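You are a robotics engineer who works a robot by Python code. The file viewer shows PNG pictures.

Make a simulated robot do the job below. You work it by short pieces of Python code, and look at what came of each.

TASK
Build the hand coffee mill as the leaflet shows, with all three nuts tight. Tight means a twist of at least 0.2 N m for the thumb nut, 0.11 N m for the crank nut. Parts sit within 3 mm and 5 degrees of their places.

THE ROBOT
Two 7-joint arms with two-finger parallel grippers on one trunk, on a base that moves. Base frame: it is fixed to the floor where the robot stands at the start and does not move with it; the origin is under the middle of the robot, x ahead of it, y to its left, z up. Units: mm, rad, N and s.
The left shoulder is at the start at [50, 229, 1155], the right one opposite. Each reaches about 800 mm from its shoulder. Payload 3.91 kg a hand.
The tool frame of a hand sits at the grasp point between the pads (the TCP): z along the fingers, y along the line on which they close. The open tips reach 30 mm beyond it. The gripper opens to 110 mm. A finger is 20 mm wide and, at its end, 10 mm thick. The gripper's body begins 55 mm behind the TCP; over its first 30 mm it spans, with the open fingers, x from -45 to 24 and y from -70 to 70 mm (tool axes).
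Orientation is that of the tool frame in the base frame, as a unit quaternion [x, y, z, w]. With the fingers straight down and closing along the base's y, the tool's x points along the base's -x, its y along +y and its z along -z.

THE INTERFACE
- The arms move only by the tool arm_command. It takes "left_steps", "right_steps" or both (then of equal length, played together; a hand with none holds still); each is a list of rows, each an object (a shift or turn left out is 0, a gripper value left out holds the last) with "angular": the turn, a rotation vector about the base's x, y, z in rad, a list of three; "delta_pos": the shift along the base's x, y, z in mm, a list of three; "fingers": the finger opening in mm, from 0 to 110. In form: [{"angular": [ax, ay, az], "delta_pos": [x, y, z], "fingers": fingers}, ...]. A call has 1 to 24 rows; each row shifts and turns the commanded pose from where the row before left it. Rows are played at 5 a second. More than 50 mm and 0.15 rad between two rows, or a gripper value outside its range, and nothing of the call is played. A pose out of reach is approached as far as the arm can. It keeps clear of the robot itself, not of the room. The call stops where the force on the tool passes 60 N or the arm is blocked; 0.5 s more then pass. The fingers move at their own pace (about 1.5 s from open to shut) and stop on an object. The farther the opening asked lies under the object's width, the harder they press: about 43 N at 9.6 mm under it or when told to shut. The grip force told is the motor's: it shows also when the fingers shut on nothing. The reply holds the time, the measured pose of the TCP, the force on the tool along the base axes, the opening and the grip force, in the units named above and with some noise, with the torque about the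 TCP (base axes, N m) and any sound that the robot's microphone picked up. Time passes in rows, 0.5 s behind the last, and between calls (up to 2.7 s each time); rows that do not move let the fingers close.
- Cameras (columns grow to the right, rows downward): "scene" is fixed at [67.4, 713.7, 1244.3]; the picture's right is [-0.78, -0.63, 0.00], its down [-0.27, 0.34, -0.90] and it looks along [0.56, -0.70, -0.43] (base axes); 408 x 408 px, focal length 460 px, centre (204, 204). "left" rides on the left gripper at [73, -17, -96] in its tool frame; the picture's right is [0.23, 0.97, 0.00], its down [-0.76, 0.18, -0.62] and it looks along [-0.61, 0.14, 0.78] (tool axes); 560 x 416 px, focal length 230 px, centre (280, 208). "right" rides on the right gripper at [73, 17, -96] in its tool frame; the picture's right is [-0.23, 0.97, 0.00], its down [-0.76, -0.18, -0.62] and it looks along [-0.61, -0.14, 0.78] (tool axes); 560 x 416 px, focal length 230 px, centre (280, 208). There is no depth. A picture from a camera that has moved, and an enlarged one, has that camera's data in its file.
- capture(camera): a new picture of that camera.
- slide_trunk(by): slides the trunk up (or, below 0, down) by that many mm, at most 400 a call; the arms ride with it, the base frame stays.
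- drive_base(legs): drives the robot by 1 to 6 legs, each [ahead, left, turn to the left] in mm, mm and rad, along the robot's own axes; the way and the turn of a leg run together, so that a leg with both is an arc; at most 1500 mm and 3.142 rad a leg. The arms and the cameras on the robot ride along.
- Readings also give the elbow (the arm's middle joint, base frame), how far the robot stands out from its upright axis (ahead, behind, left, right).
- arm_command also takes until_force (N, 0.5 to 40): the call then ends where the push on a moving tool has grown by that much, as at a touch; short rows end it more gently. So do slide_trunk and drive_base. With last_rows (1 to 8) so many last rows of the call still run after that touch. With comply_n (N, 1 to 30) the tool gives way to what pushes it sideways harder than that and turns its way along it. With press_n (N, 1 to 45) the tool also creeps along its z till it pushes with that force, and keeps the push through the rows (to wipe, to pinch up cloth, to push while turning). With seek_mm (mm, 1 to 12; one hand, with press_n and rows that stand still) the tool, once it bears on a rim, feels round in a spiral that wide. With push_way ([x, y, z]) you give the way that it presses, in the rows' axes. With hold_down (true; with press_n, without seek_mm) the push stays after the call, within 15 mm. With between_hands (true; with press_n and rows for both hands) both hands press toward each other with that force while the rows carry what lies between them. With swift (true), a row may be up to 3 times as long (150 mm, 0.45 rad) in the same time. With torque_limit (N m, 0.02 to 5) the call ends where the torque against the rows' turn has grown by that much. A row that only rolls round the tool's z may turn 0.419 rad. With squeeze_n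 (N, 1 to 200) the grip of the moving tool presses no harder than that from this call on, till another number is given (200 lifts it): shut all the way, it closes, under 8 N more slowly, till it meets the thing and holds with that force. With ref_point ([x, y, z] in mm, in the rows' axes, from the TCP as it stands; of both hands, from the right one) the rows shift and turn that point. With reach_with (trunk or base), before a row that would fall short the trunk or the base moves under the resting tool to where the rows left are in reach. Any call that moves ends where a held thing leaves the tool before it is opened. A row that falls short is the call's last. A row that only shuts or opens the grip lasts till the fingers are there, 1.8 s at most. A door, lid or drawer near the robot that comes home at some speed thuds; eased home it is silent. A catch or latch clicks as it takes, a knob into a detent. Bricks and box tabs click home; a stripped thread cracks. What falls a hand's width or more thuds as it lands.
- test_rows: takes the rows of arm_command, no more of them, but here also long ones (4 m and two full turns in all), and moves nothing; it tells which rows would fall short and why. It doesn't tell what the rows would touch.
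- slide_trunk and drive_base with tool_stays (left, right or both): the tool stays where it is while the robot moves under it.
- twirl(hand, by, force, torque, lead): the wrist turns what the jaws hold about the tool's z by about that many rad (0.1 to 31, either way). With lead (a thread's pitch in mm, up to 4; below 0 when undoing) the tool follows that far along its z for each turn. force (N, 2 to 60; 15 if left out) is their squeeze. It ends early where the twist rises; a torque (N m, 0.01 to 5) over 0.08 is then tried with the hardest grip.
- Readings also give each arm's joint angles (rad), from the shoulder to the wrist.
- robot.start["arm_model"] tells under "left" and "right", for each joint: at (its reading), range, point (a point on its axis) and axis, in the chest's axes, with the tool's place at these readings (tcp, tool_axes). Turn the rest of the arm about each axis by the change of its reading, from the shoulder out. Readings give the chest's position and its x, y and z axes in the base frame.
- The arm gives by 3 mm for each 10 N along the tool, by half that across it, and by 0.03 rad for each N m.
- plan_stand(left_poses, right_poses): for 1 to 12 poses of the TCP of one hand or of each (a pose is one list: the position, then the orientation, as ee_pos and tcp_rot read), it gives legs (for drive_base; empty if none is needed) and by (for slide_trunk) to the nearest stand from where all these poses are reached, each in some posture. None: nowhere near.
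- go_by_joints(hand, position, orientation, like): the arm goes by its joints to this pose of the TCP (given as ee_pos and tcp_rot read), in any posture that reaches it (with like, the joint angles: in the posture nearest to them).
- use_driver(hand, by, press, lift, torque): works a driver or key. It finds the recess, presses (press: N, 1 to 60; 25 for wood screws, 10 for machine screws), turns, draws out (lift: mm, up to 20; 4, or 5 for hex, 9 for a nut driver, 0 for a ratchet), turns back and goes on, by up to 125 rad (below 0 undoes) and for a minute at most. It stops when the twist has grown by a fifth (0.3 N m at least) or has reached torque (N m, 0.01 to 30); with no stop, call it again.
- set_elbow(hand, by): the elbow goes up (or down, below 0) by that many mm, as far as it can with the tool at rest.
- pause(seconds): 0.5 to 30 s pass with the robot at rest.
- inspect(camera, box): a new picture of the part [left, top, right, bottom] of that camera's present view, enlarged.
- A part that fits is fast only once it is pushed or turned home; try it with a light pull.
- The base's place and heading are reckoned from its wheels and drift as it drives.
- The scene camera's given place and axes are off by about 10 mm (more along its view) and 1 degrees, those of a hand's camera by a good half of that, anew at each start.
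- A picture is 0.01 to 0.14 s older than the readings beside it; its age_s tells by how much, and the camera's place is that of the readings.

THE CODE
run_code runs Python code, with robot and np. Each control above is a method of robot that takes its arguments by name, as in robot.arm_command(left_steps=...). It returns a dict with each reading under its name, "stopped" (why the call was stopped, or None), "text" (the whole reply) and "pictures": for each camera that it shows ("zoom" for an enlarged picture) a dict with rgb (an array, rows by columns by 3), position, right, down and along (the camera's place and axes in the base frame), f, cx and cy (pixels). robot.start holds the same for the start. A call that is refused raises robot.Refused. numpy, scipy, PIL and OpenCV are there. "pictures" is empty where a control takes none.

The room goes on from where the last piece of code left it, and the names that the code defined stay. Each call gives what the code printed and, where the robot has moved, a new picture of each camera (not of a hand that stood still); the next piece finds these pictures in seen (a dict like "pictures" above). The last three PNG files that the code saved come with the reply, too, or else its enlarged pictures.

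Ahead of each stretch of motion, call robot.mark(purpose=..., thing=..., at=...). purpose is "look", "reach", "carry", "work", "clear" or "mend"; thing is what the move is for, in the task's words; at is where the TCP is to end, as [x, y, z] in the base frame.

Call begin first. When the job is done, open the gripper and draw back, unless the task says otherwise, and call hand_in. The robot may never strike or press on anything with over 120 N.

Request:
begin()

```text
The code runs in /workdir/runs/start0.
t: 0.0
left_ee_pos: [410.1, 74.9, 1073.7]
left_tcp_rot: [-0.001, 1.0, 0.0, 0.0]
left_contact_force: [0.5, -0.9, 0.2]
left_moment: [-0.01, -0.03, 0.0]
left_grip_width: 110.2
left_grasp_force: 0.0
left_joint angles: [1.777, 0.494, -1.468, 1.817, -1.344, 1.717, -1.791]
left_elbow: [325.2, 356.3, 1216.4]
right_ee_pos: [252.4, -141.3, 1069.3]
right_tcp_rot: [0.0, 1.0, 0.001, 0.0]
right_contact_force: [0.7, -0.6, 0.5]
right_moment: [0.01, 0.0, 0.01]
right_grip_width: 110.0
right_grasp_force: 0.1
right_joint angles: [1.422, 0.665, -0.939, 2.456, -1.21, 1.997, -1.309]
right_elbow: [302.7, -406.8, 1129.7]
trunk travel left (down, up): [-375.0, 128.0]
robot x, y, heading: [-4.3, 0.4, 0.002]
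stands out: [455.0, 295.0, 416.0, 478.0]
chest position: [0.3, 0.6, 1154.9]
chest axes: [[1.0, 0.0, 0.0], [0.0, 1.0, 0.0], [0.0, 0.0, 1.0]]
at 0 s; pictures: scene, right, left
```

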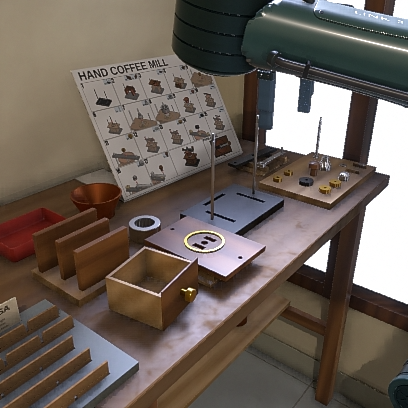

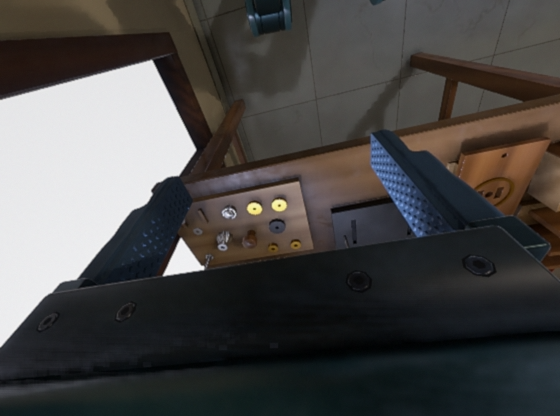

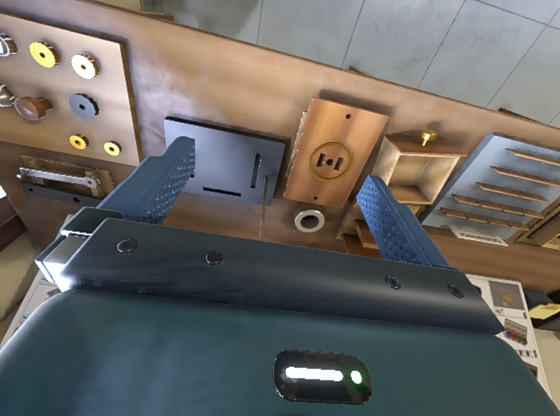

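```python
from PIL import Image
import cv2
def save(pic,name,scale=1):
    a=pic['rgb'] if isinstance(pic,dict) else pic
    im=Image.fromarray(np.asarray(a).astype(np.uint8))
    if scale!=1: im=im.resize((int(im.width*scale),int(im.height*scale)),Image.LANCZOS)
    im.save(name)
print(robot.start.keys())
print(robot.start['arm_model'])
r=robot.inspect(camera='scene',box=[65,50,245,210])
print(r['text']); print({k:(v if k!='rgb' else v.shape) for k,v in r['pictures']['zoom'].items()})
save(r['pictures']['zoom'],'a.png',2)
```

```text
dict_keys(['stopped', 'text', 't', 'left_ee_pos', 'left_tcp_rot', 'left_contact_force', 'left_moment', 'left_grip_width', 'left_grasp_force', 'left_joint angles', 'left_elbow', 'right_ee_pos', 'right_tcp_rot', 'right_contact_force', 'right_moment', 'right_grip_width', 'right_grasp_force', 'right_joint angles', 'right_elbow', 'trunk travel left (down, up)', 'robot x, y, heading', 'stands out', 'chest position', 'chest axes', 'pictures', 'arm_model'])
{'left': {'at': [1.77622, 0.4941, -1.46747, 1.81689, -1.34443, 1.7181, -1.79106], 'range': [[-1.15192, 2.96706], [-0.40143, 2.56563], [-2.56563, 2.56563], [0.03491, 2.51327], [-2.86234, 2.86234], [-2.00713, 2.00713], [-3.00197, 3.00197]], 'point': [[50.0, 164.6, 0.0], [50.0, 229.0, 0.0], [130.2, 273.1, 16.7], [326.0, 358.5, 59.6], [365.8, 270.8, 78.2], [410.1, 74.0, 108.3], [410.1, 73.9, 53.3]], 'axis': [[0.0, -1.0, 0.0], [-0.204, 0.0, 0.979], [-0.8619, -0.4742, -0.1796], [0.2508, -0.0909, -0.9638], [-0.2175, 0.9648, -0.1476], [0.9755, 0.22, 0.0002], [-0.0003, 0.0007, 1.0]], 'slides': [False, False, False, False, False, False, False], 'tcp': [410.2, 73.8, -81.7], 'tool_axes': [[-1.0, -0.0016, -0.0003], [-0.0016, 1.0, -0.0007], [0.0003, -0.0007, -1.0]]}, 'right': {'at': [1.42279, 0.66549, -0.93934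, 2.4562, -1.20969, 1.99631, -1.30952], 'range': [[-1.15192, 2.96706], [-0.40143, 2.56563], [-2.56563, 2.56563], [0.03491, 2.51327], [-2.86234, 2.86234], [-2.00713, 2.00713], [-3.00197, 3.00197]], 'point': [[50.0, -164.6, 0.0], [50.0, -229.0, 0.0], [122.4, -286.4, -10.8], [302.8, -407.7, -25.7], [299.0, -321.2, 20.3], [251.0, -141.7, 104.5], [251.0, -141.7, 49.5]], 'axis': [[0.0, -1.0, 0.0], [-0.1474, 0.0, -0.9891], [0.778, -0.6174, -0.1159], [-0.2415, -0.4643, 0.8521], [-0.2353, 0.8799, 0.4128], [-0.9661, -0.2583, 0.0], [0.0, 0.0, -1.0]], 'slides': [False, False, False, False, False, False, False], 'tcp': [251.0, -141.7, -85.5], 'tool_axes': [[-1.0, 0.0, 0.0], [0.0, 1.0, 0.0], [0.0, 0.0, -1.0]]}}
2.27 times; it has an f, cx and cy of its own
{'position': array([  67.4,  713.7, 1244.3]), 'right': array([-0.7803, -0.6254,  0.    ]), 'down': array([-0.272 ,  0.3394, -0.9004]), 'along': array([ 0.5631, -0.7026, -0.435 ]), 'f': 1043.4, 'cx': 315.1, 'cy': 371.7, 'age_s': 0.048, 'rgb': (408, 408, 3)}
at 0 s; pictures: a.png
```

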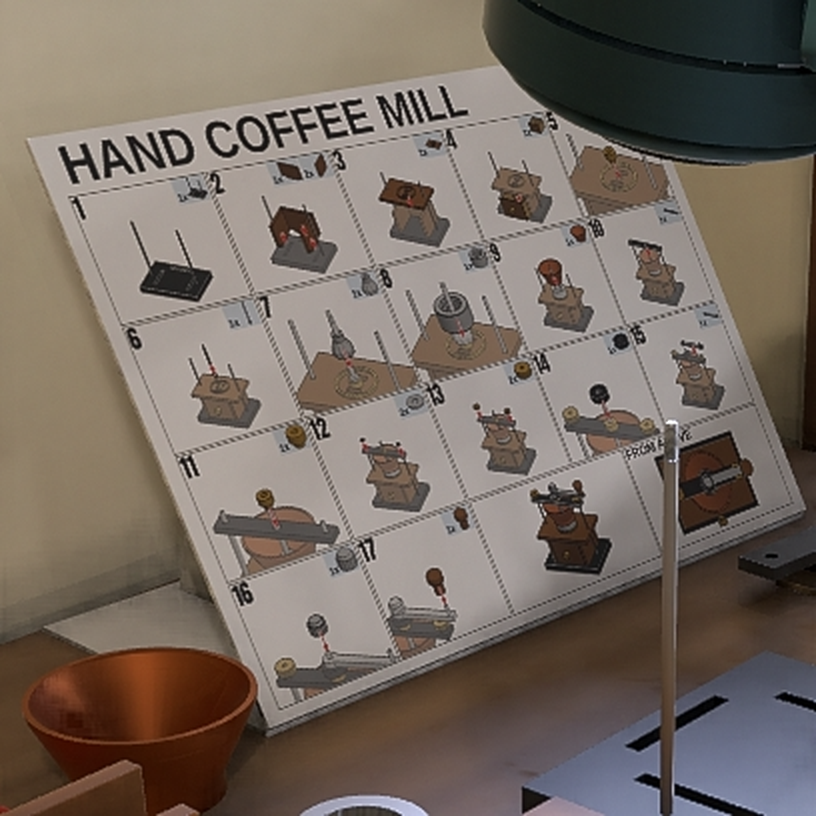

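```python
def zoom(cam,box,name=None,scale=2):
    r=robot.inspect(camera=cam,box=[int(b) for b in box]); p=r['pictures']['zoom']
    if name: save(p,name,scale)
    return p
zoom('scene',[78,76,140,138],'a.png',2.5)
zoom('scene',[125,65,187,127],'b.png',2.5)
zoom('scene',[165,62,227,124],'c.png',2.5)
```

```text
at 0 s; pictures: a.png, b.png, c.png
```

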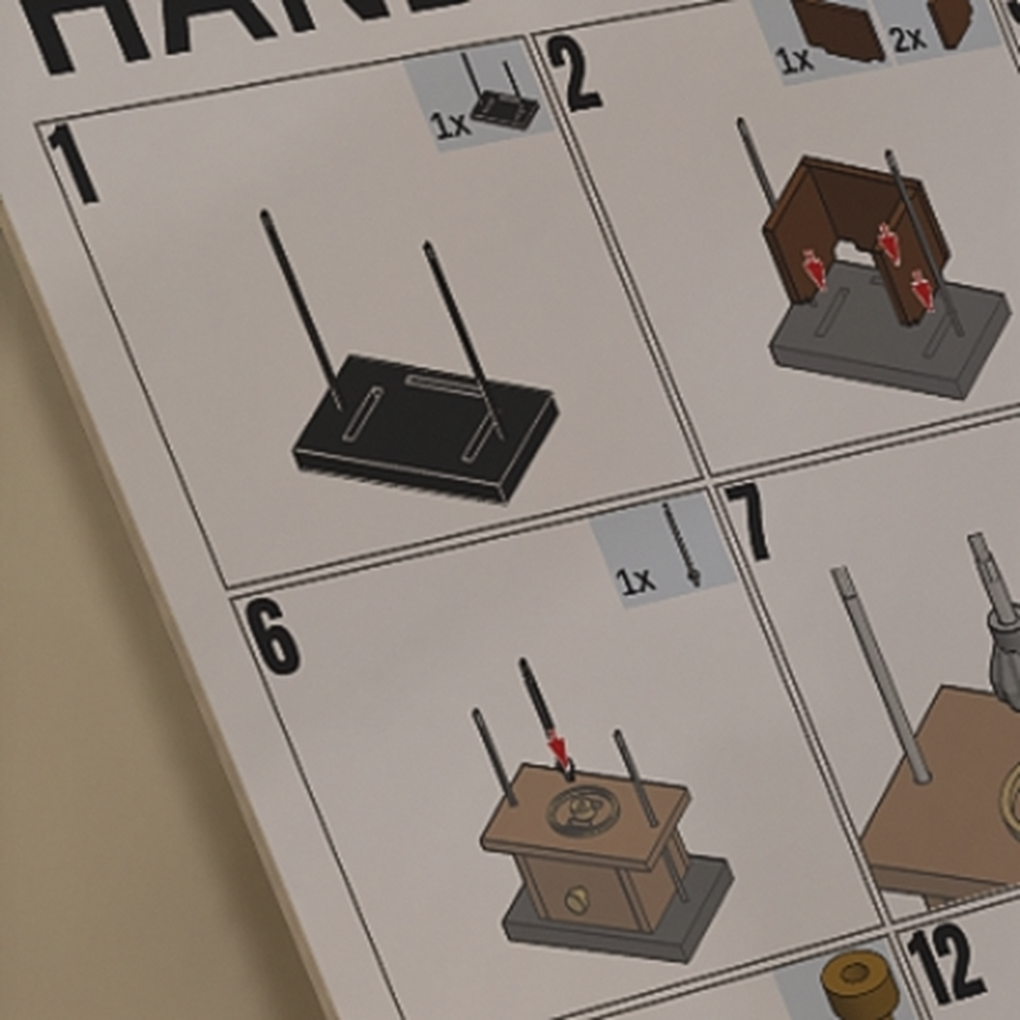

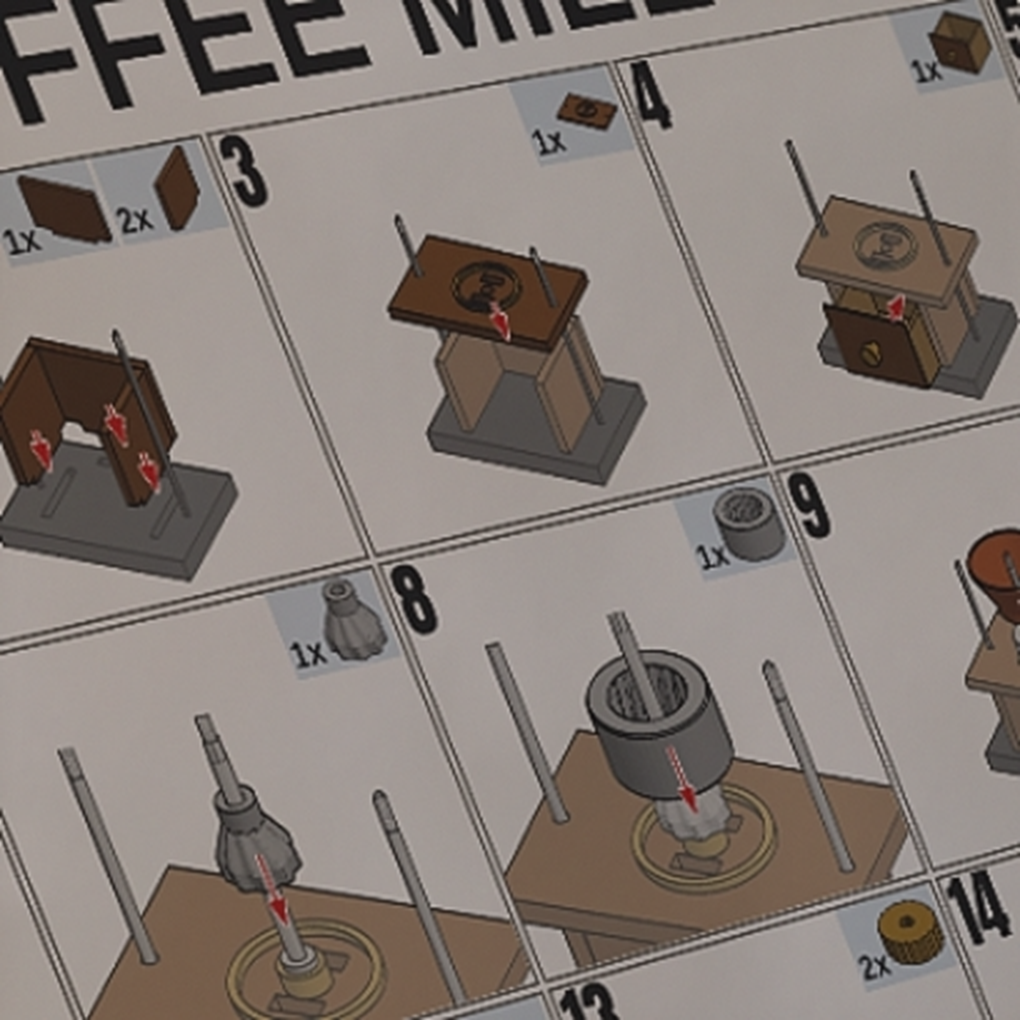

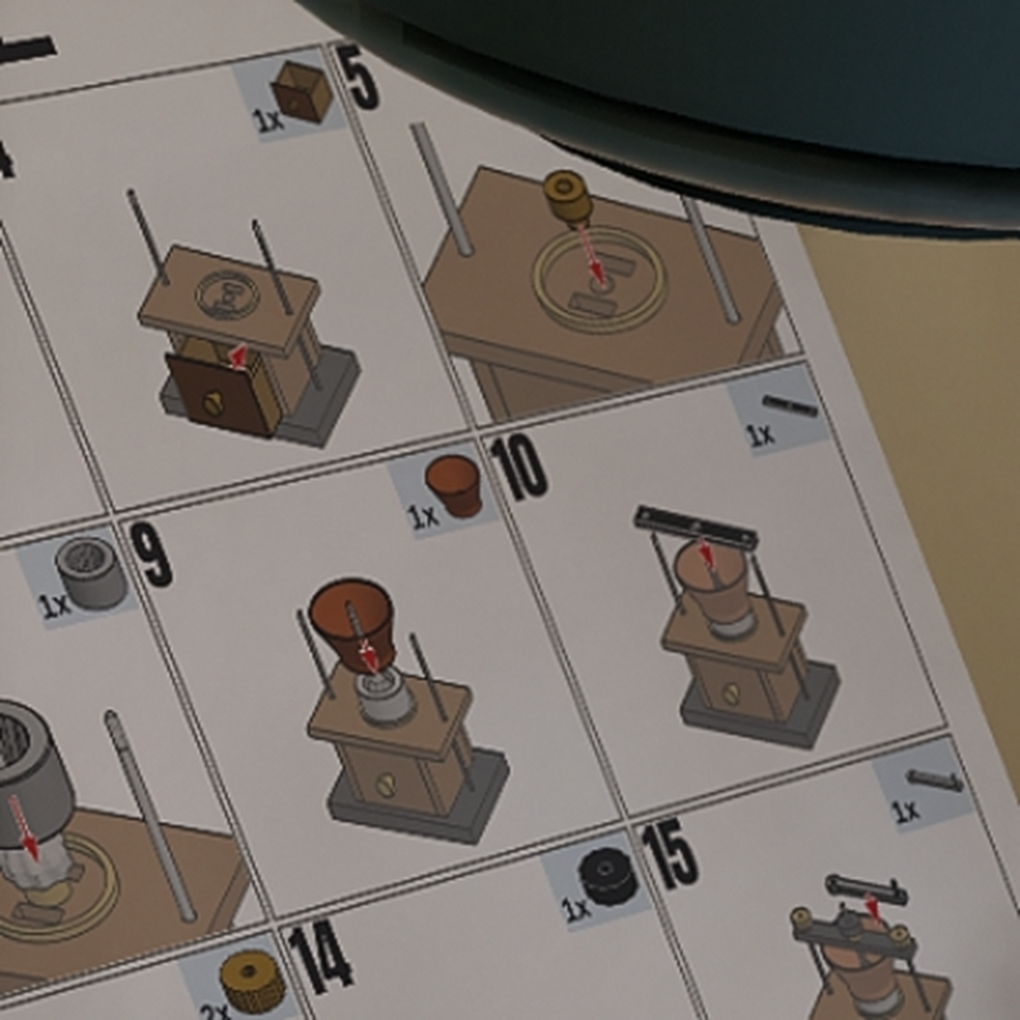

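```python
zoom('scene',[100,135,168,203],'a.png',2.5)
zoom('scene',[140,110,202,172],'b.png',2.5)
zoom('scene',[175,108,243,176],'c.png',2.5)
```

```text
at 0 s; pictures: a.png, b.png, c.png
```

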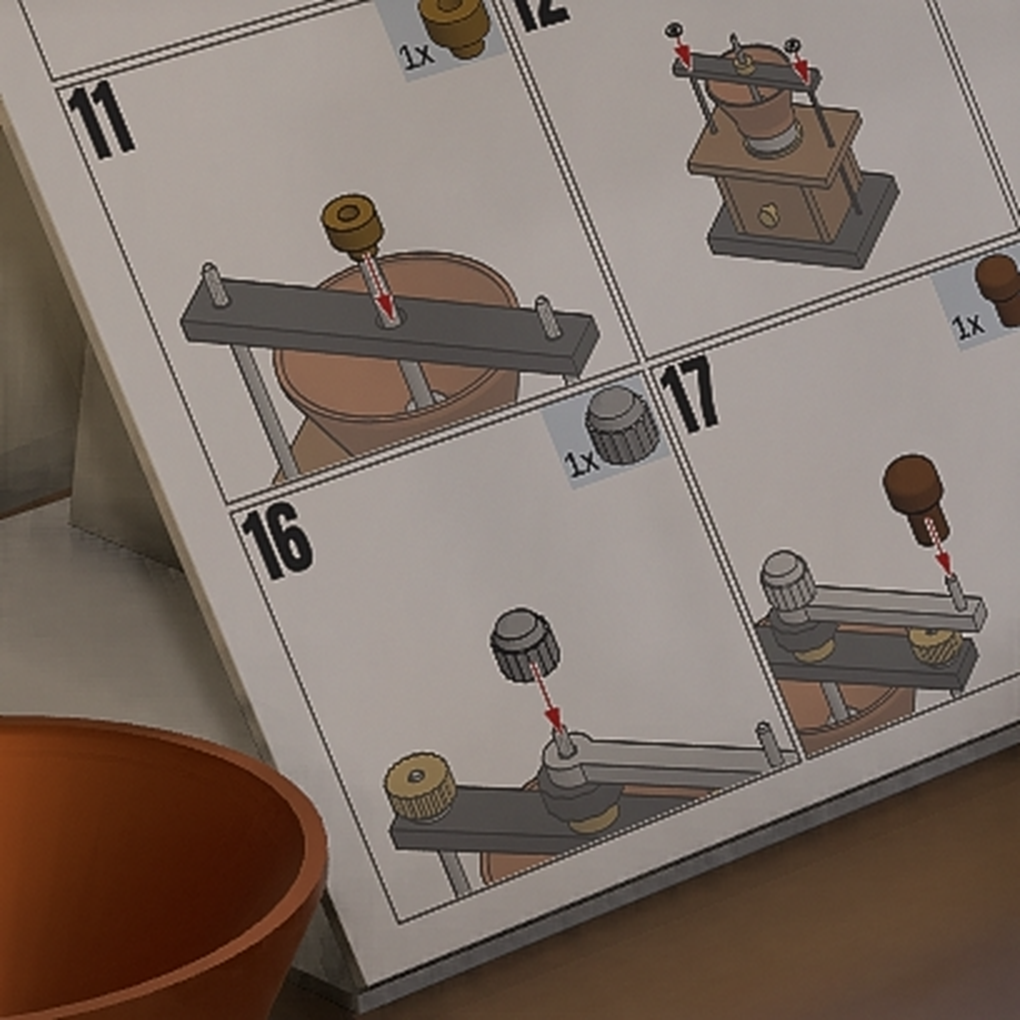

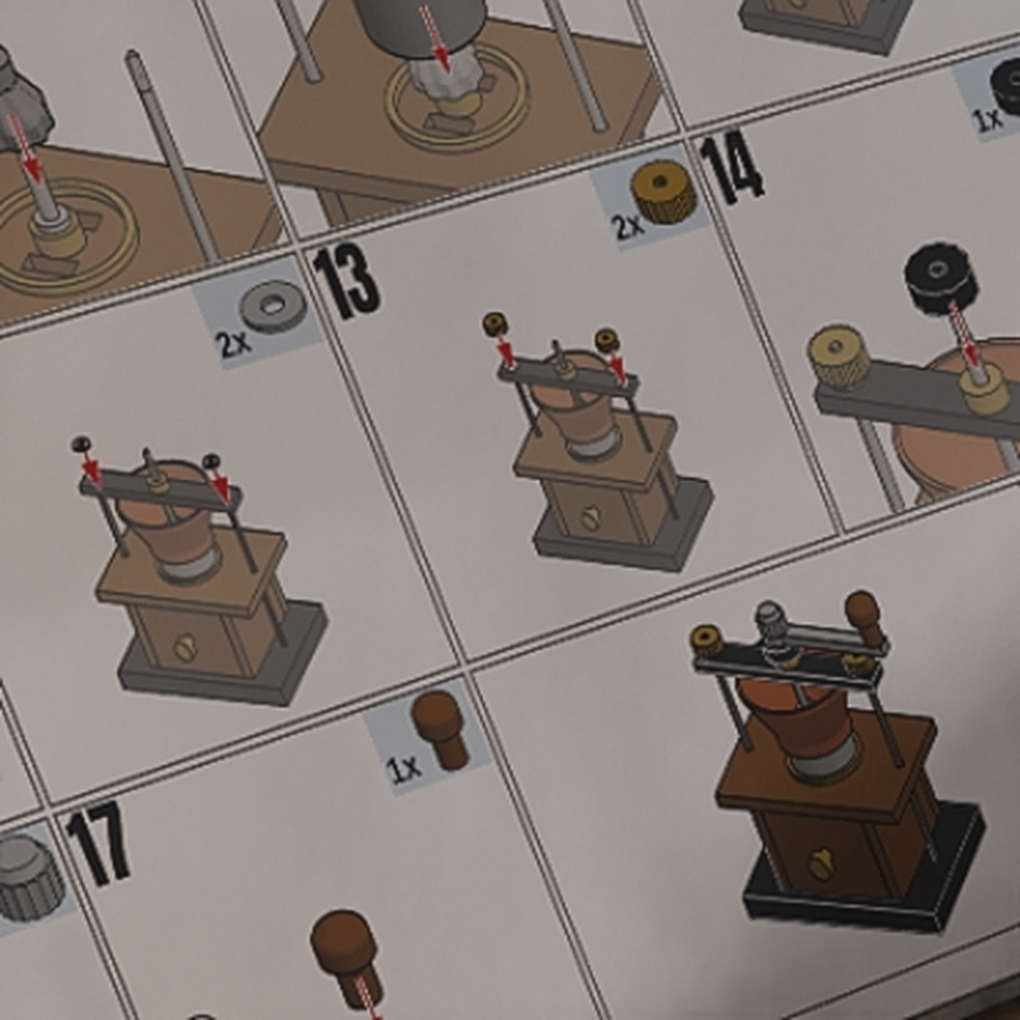

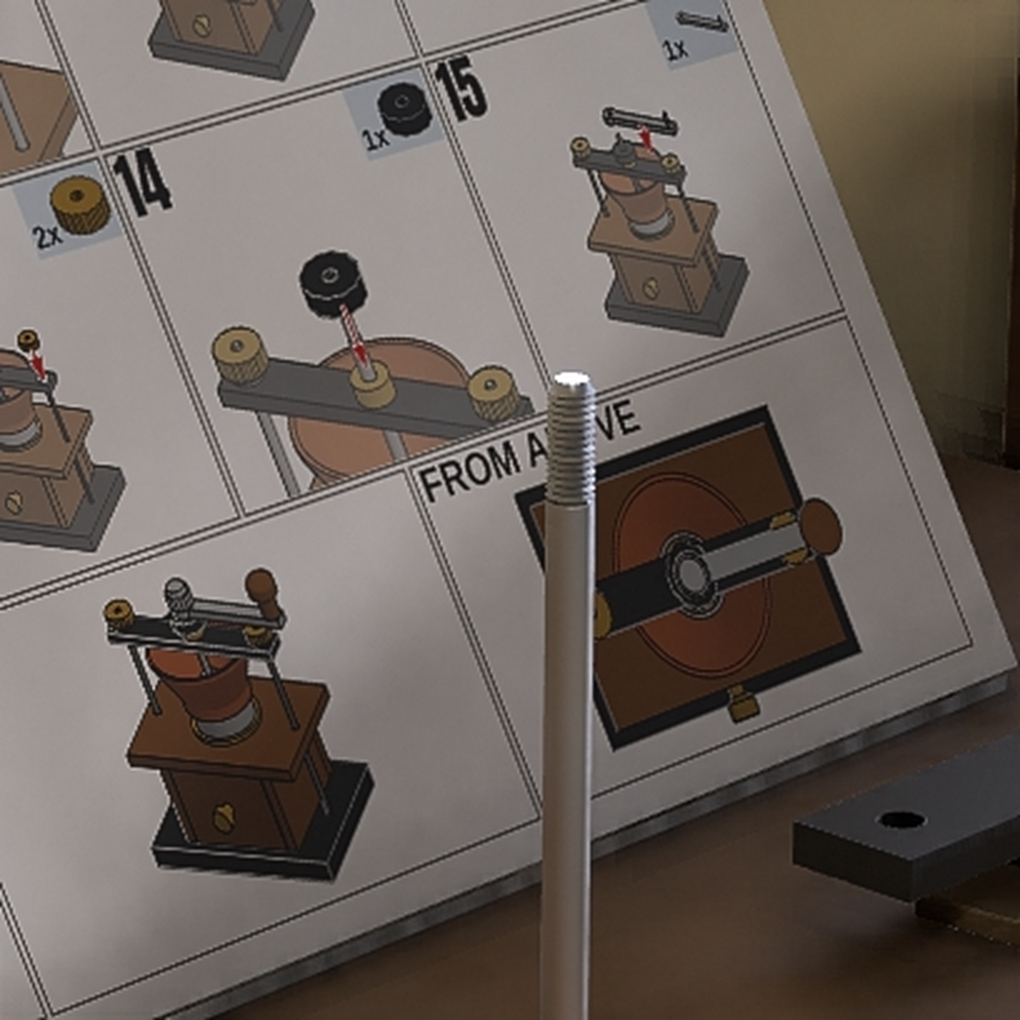

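```python
zoom('scene',[255,105,375,225],'a.png',2.5)
zoom('scene',[130,150,290,310],'b.png',2.5)
zoom('scene',[20,175,200,355],'c.png',2.5)
```

```text
at 0 s; pictures: a.png, b.png, c.png
```

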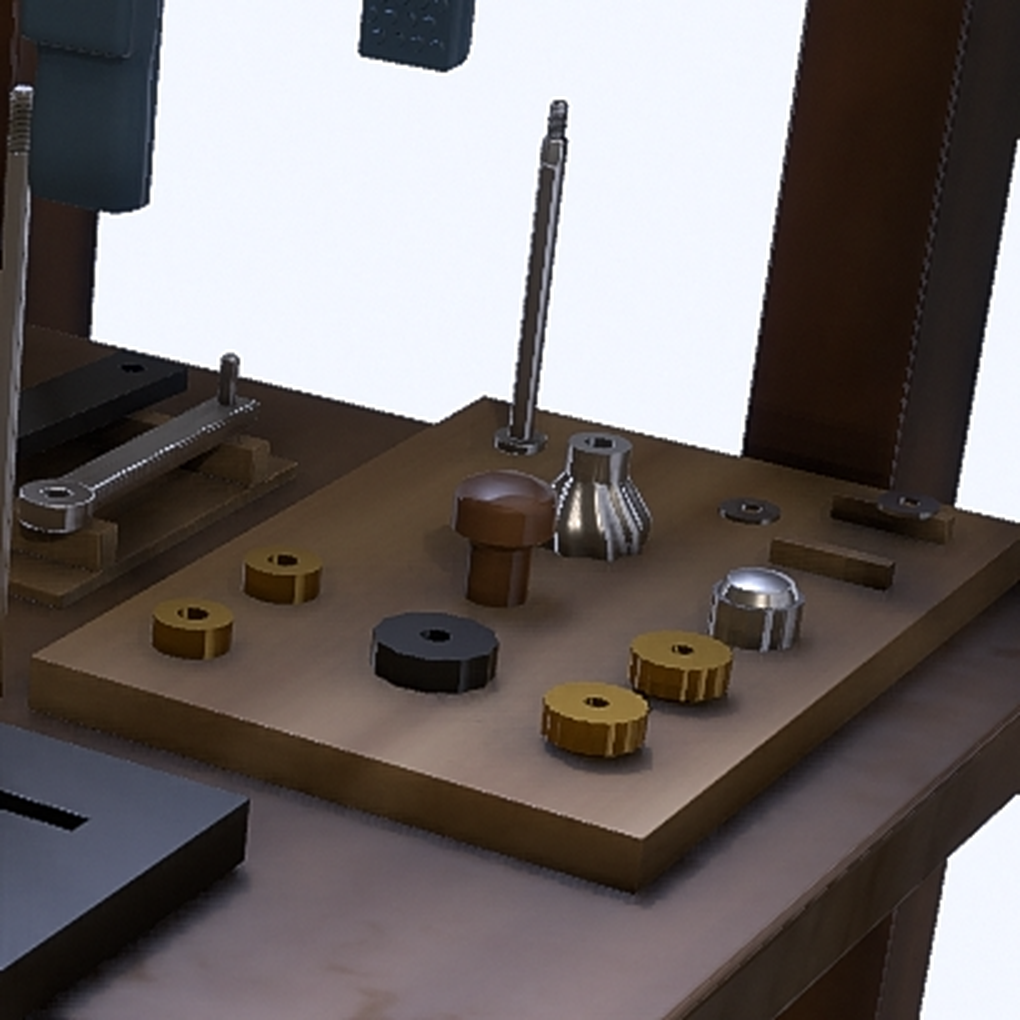

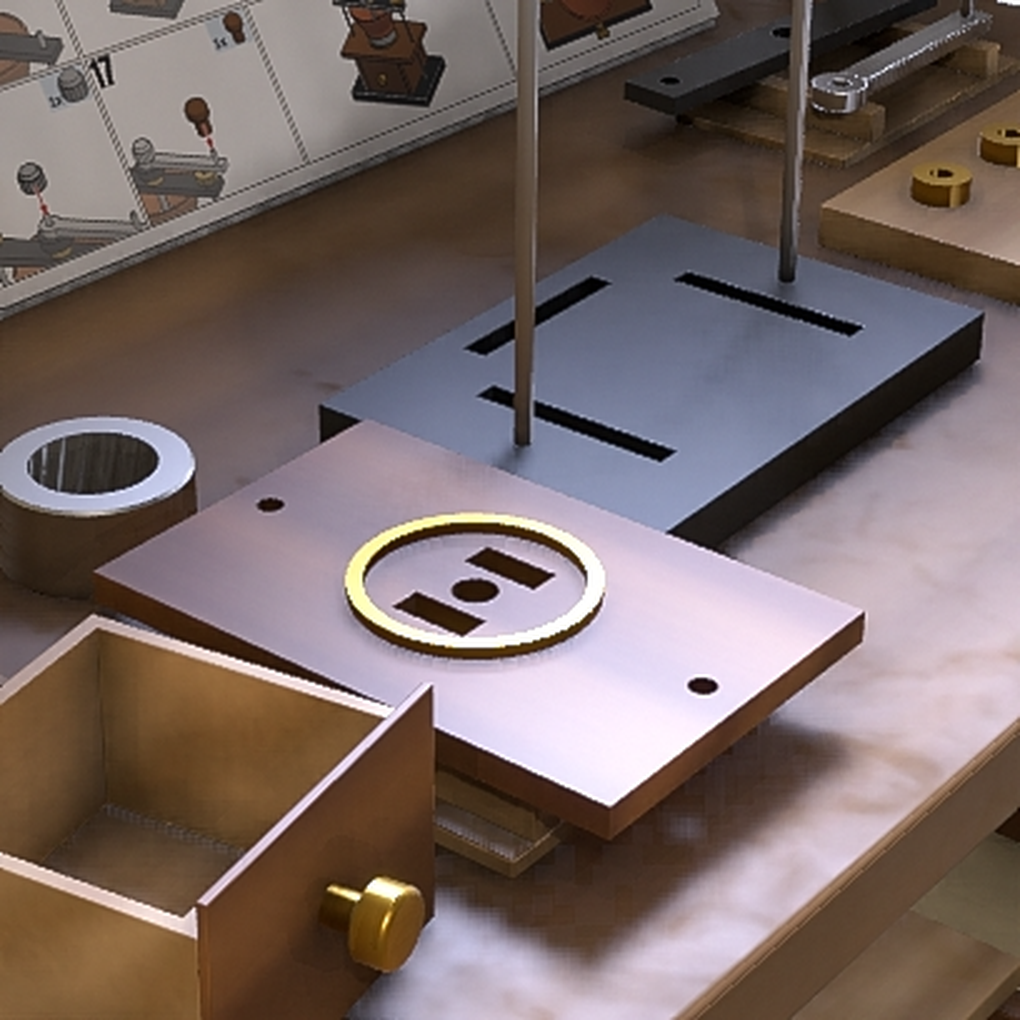

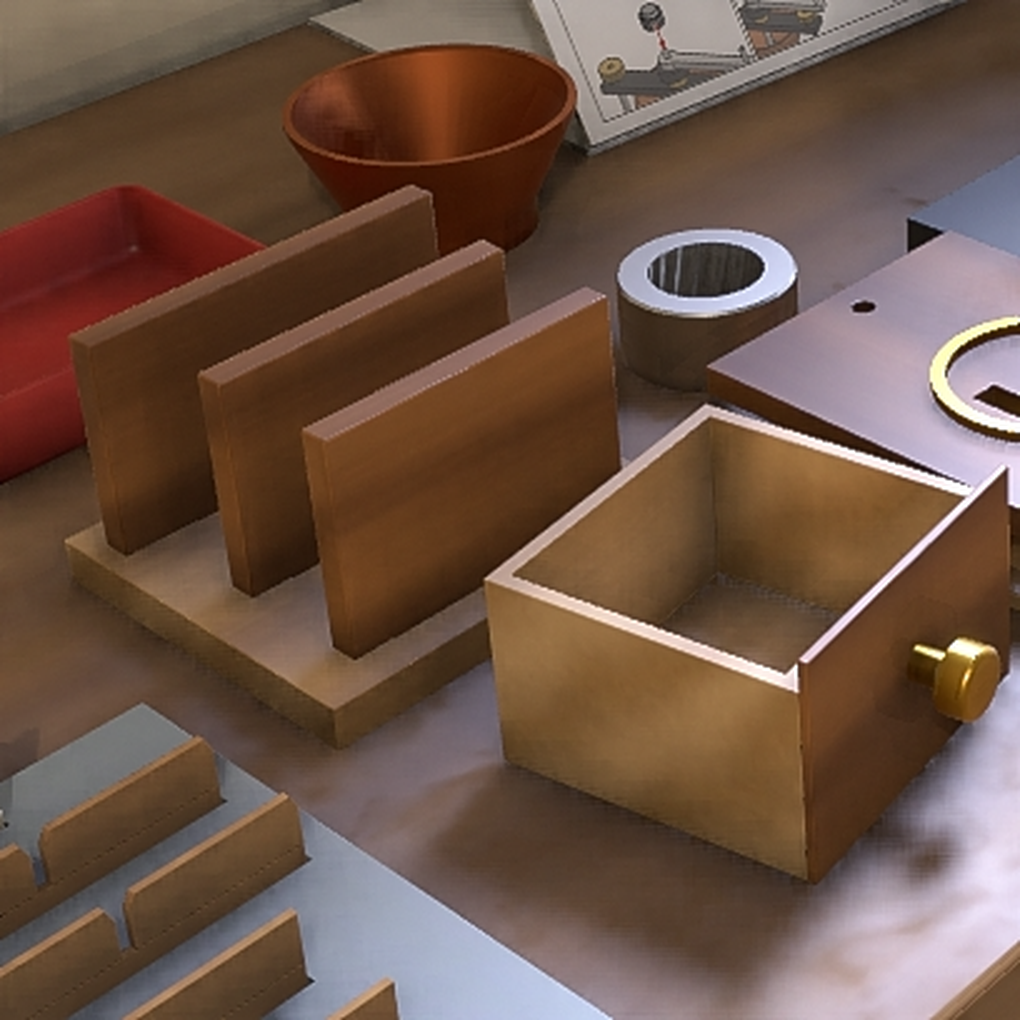

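```python
p=zoom('left',[0,20,160,220],'a.png',2.5); print({k:(v if k!='rgb' else v.shape) for k,v in p.items()})
zoom('left',[150,80,400,266],'b.png',2)
zoom('right',[170,165,320,277],'c.png',2)
```

```text
{'position': array([ 338.1,   55.6, 1168.6]), 'right': array([-2.297e-01,  9.733e-01, -6.000e-04]), 'down': array([0.7614, 0.1801, 0.6228]), 'along': array([ 0.6062,  0.1427, -0.7824]), 'f': 477.5, 'cx': 582.4, 'cy': 391.0, 'age_s': 0.041, 'rgb': (416, 560, 3)}
at 0 s; pictures: a.png, b.png, c.png
```

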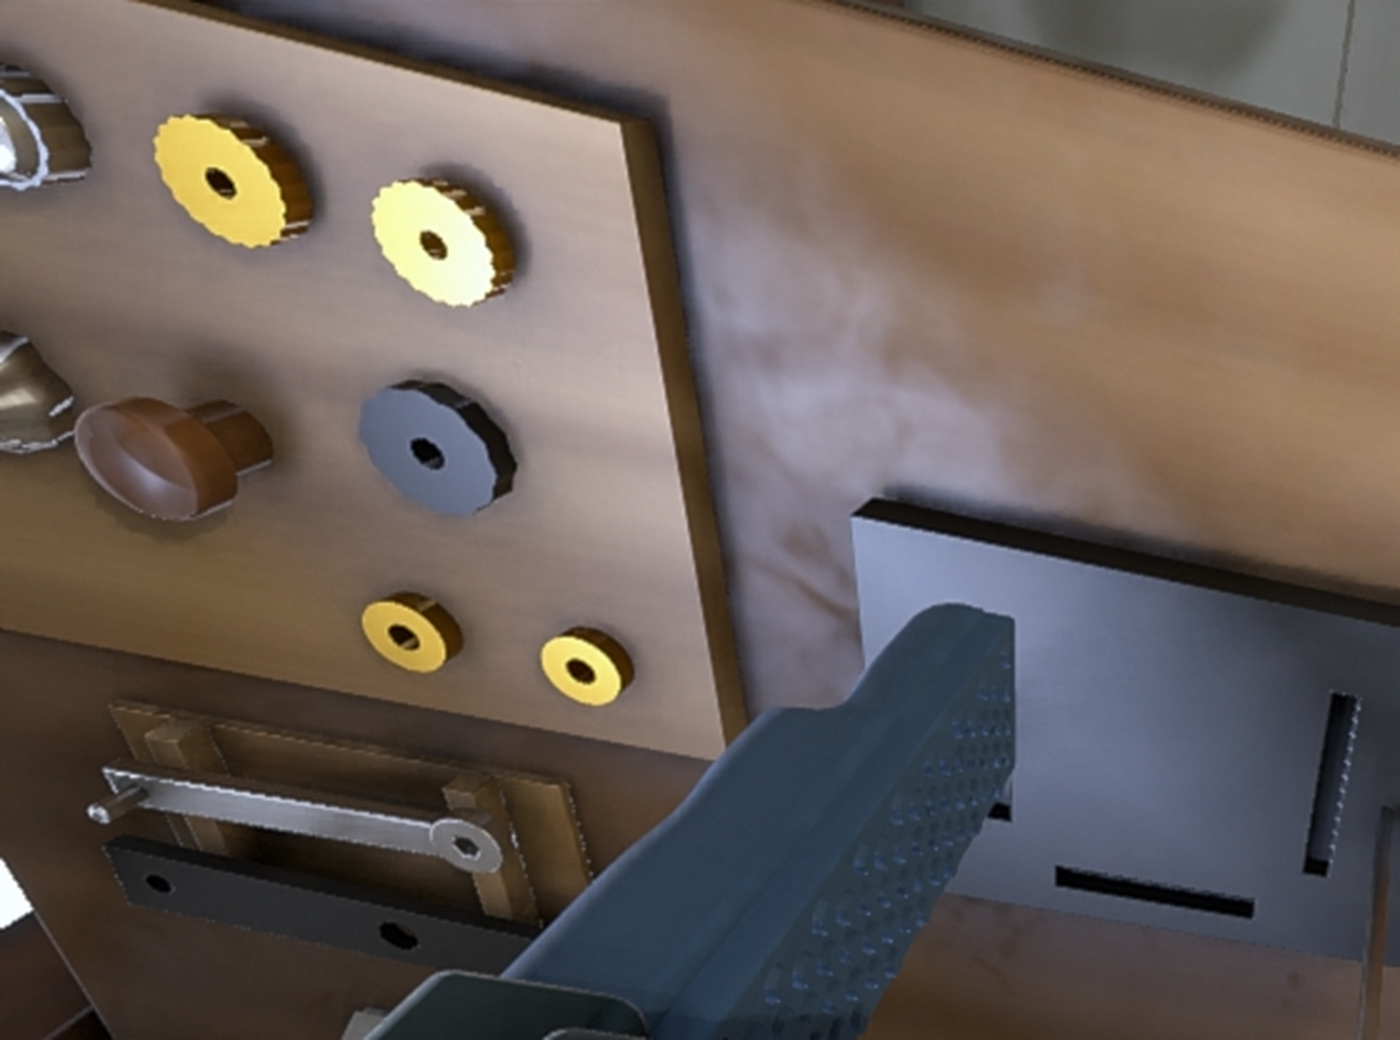

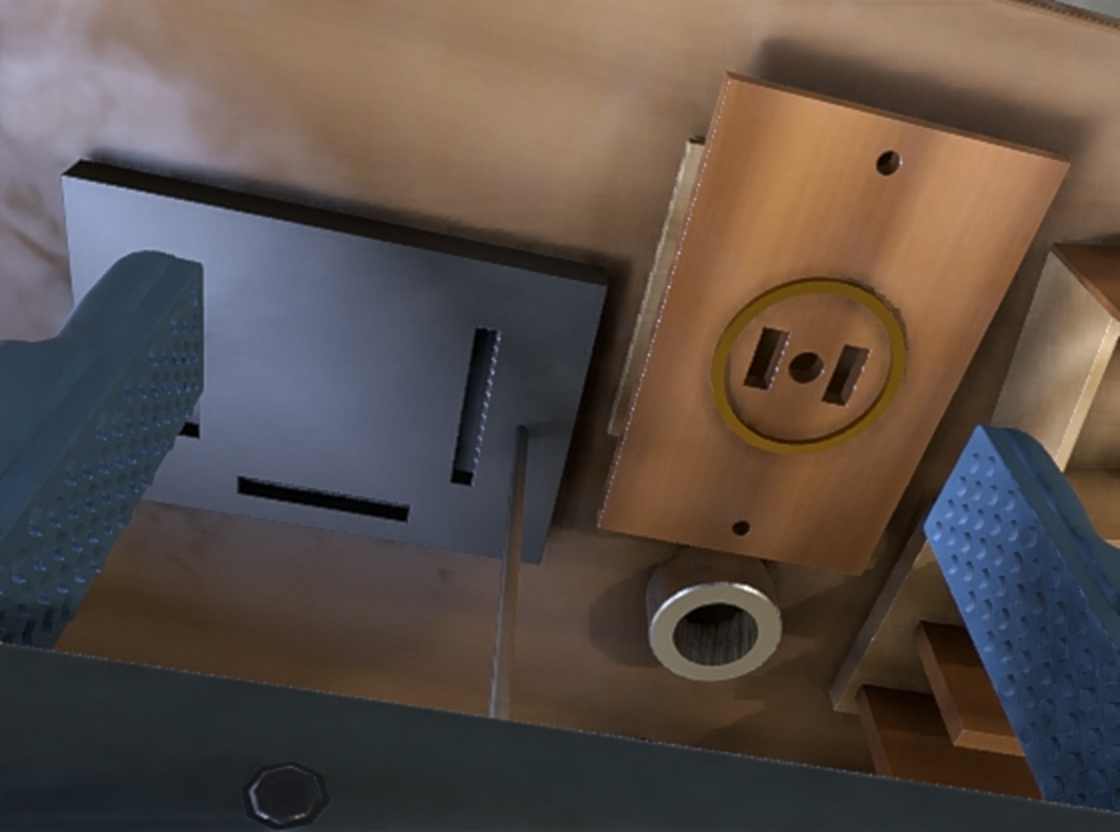

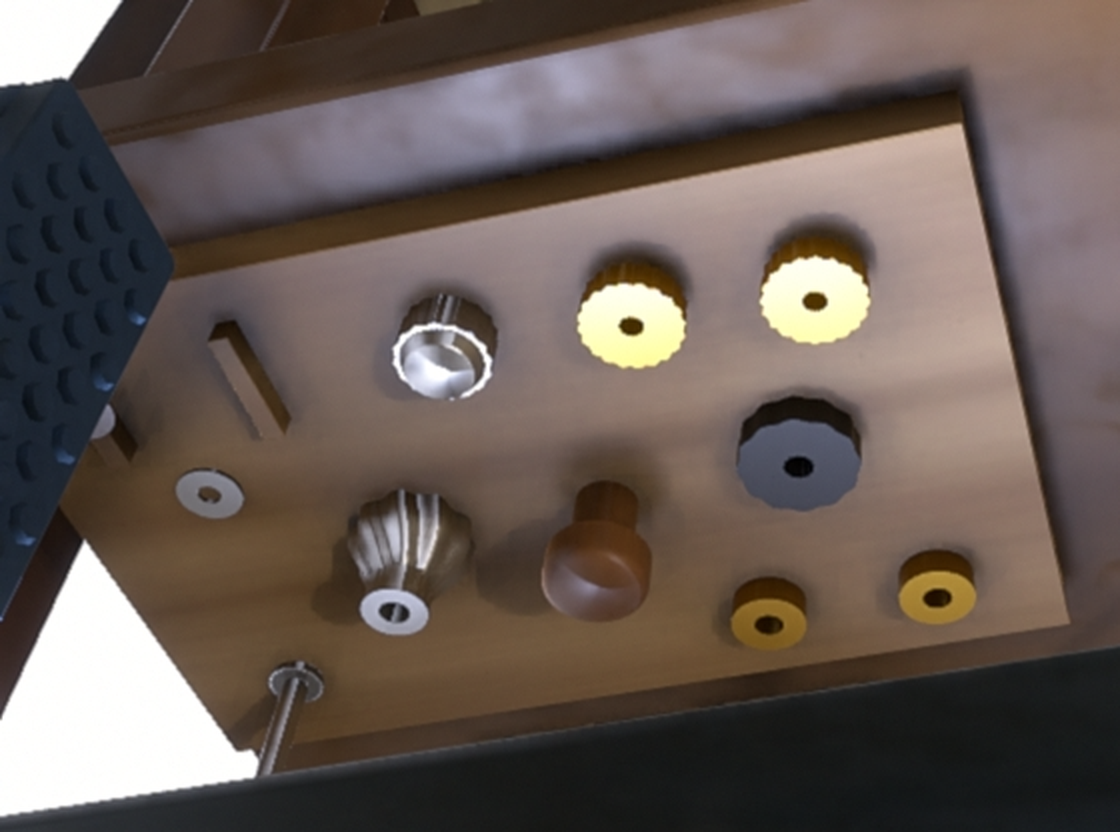

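```python
from scipy.spatial.transform import Rotation as Rot
from scipy.optimize import least_squares
np.set_printoptions(precision=2,suppress=True,linewidth=160)
for i in range(4):
    r=robot.capture(camera='left')
    print(r.keys() if i==0 else '', r['text'] if i==0 else '')
    p=r['pictures']['left']; print(p['position'],repr(p['right'].tolist()),p['down'].tolist(),p['along'].tolist(),p['f'],p['cx'],p['cy'])
for k,p in robot.start['pictures'].items(): print(k,{a:(b.tolist() if hasattr(b,'tolist') else b) for a,b in p.items() if a!='rgb'})
print(robot.start['left_tcp_rot'],robot.start['left_ee_pos'])
import inspect as _i
print([m for m in dir(robot) if not m.startswith('_')])
```

```text
dict_keys(['stopped', 'text', 'taken', 'pictures']) taken
[ 338.1   55.6 1168.6] [-0.2297, 0.9733, -0.0006] [0.7614, 0.1801, 0.6228] [0.6062, 0.1427, -0.7824] 229.6 280.0 208.0
 
[ 338.1   55.6 1168.6] [-0.2297, 0.9733, -0.0006] [0.7614, 0.1801, 0.6228] [0.6062, 0.1427, -0.7824] 229.6 280.0 208.0
 
[ 338.1   55.6 1168.6] [-0.2297, 0.9733, -0.0006] [0.7614, 0.1801, 0.6228] [0.6062, 0.1427, -0.7824] 229.6 280.0 208.0
 
[ 338.1   55.6 1168.6] [-0.2297, 0.9733, -0.0006] [0.7614, 0.1801, 0.6228] [0.6062, 0.1427, -0.7824] 229.6 280.0 208.0
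scene {'position': [67.4, 713.7, 1244.3], 'right': [-0.7803, -0.6254, 0.0], 'down': [-0.272, 0.3394, -0.9004], 'along': [0.5631, -0.7026, -0.435], 'f': 460.3, 'cx': 204.0, 'cy': 204.0, 'age_s': 0.048}
right {'position': [179.5, -125.3, 1164.6], 'right': [0.2254, 0.9743, -0.0005], 'down': [0.7639, -0.1765, 0.6208], 'along': [0.6047, -0.1403, -0.784], 'f': 229.6, 'cx': 280.0, 'cy': 208.0, 'age_s': 0.021}
left {'position': [338.1, 55.6, 1168.6], 'right': [-0.2297, 0.9733, -0.0006], 'down': [0.7614, 0.1801, 0.6228], 'along': [0.6062, 0.1427, -0.7824], 'f': 229.6, 'cx': 280.0, 'cy': 208.0, 'age_s': 0.041}
[-0.001, 1.0, 0.0, 0.0] [410.1, 74.9, 1073.7]
['Refused', 'start']
at 0 s; pictures: none, as the robot has not moved
```

```python
from PIL import ImageDraw
V={}
def Z(vid,cam,box,scale=None,show=True):
    p=robot.inspect(camera=cam,box=[int(round(b)) for b in box])['pictures']['zoom']
    if scale is None: scale=2.5 if cam=='scene' else 2
    V[vid]=dict(p,cam=cam,s=scale)
    if show: save(p,vid+'.png',scale)
    return V[vid]
def reg(vid,p,cam,scale=2,show=True):
    V[vid]=dict(p,cam=cam,s=scale)
    if show: save(p,vid+'.png',scale)
CAL={c:np.zeros(6) for c in ['scene','left','right']}
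def campose(v,cal=None):
    cal=(cal or CAL)[v['cam']]
    R=np.array([v['right'],v['down'],v['along']],float).T
    U,_,Wt=np.linalg.svd(R); R=U@Wt
    return np.array(v['position'],float)+R@cal[:3], R@Rot.from_rotvec(cal[3:6]).as_matrix()
def proj(vid,P,cal=None):
    v=V[vid]; c,R=campose(v,cal); q=(np.asarray(P,float)-c)@R
    return np.stack([(q[...,0]/q[...,2]*v['f']+v['cx'])*v['s'],(q[...,1]/q[...,2]*v['f']+v['cy'])*v['s']],-1)
def ray(vid,u,w,cal=None):
    v=V[vid]; c,R=campose(v,cal)
    d=R@np.array([(u/v['s']-v['cx'])/v['f'],(w/v['s']-v['cy'])/v['f'],1.]); return c,d/np.linalg.norm(d)
def onz(vid,u,w,z):
    c,d=ray(vid,u,w); return c+d*(z-c[2])/d[2]
def tri(obs):
    A=np.zeros((3,3));b=np.zeros(3)
    for vid,u,w in obs:
        c,d=ray(vid,u,w); M=np.eye(3)-np.outer(d,d); A+=M;b+=M@c
    P=np.linalg.solve(A,b)
    return P,[float(np.linalg.norm(np.cross(P-ray(*o)[0],ray(*o)[1]))) for o in obs]
Z('s1','scene',[175,165,290,280]); Z('l1','left',[155,105,295,209]); Z('r1','right',[320,180,430,262])
```

```text
at 0 s; pictures: s1.png, l1.png, r1.png
```

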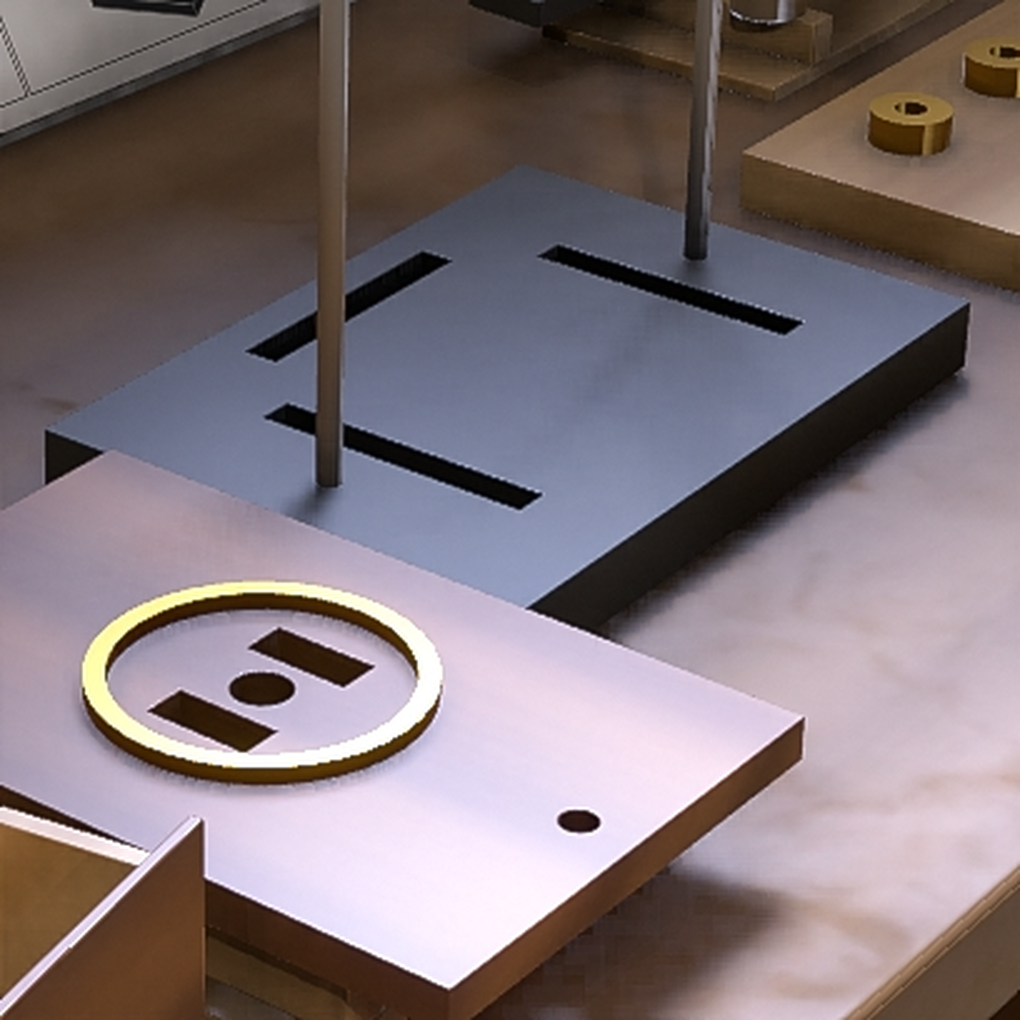

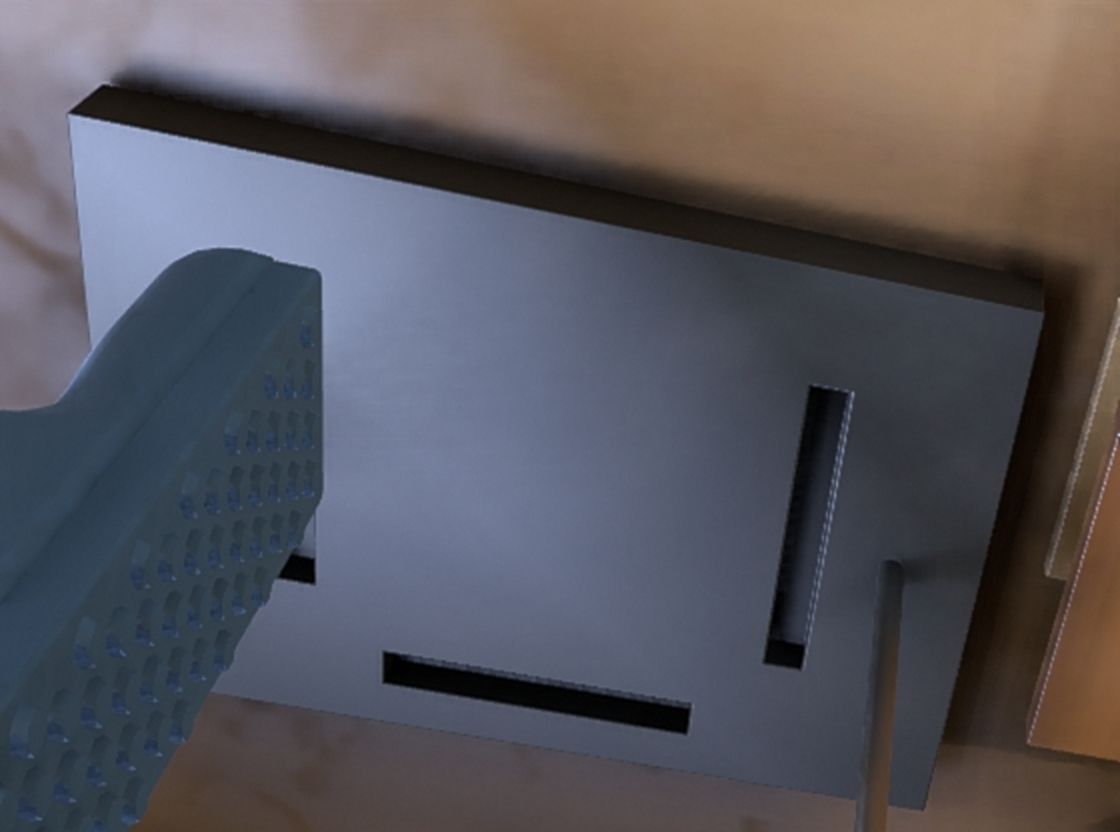

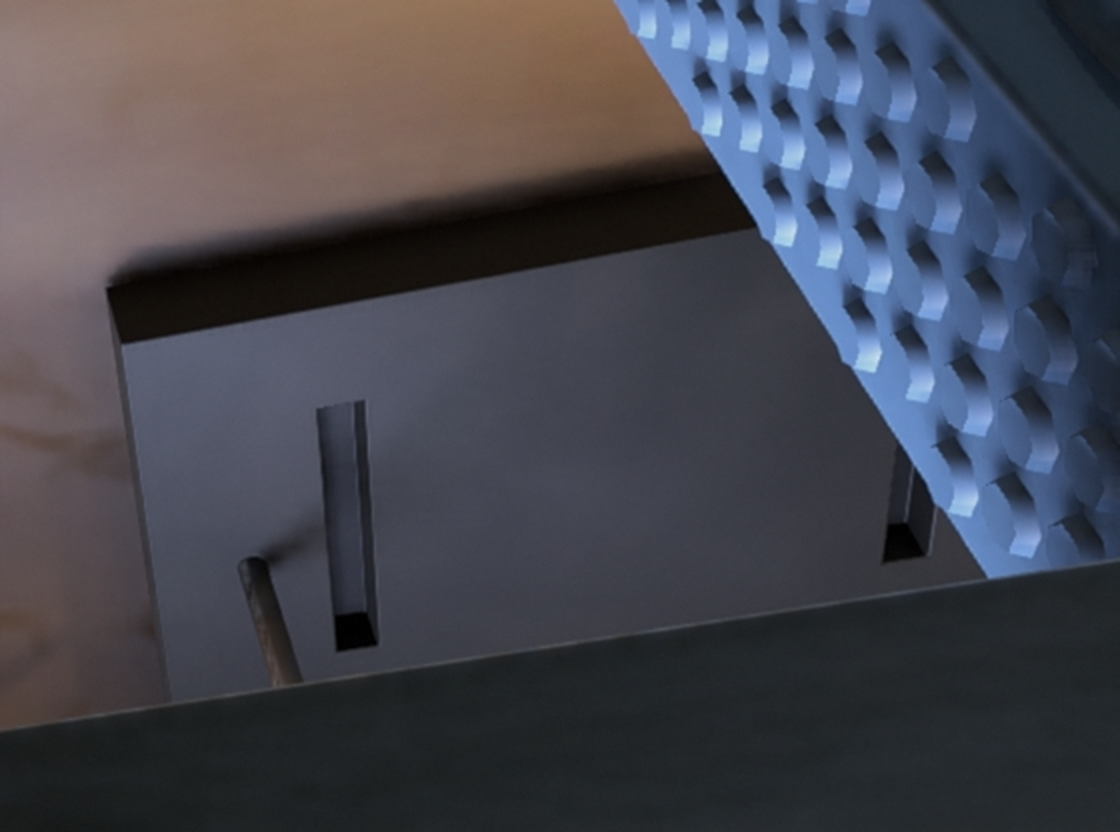

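```python
Z('s2','scene',[250,110,380,240]); Z('l2','left',[0,25,200,174]); Z('r2','right',[170,168,320,279])
```

```text
at 0 s; pictures: s2.png, l2.png, r2.png
```

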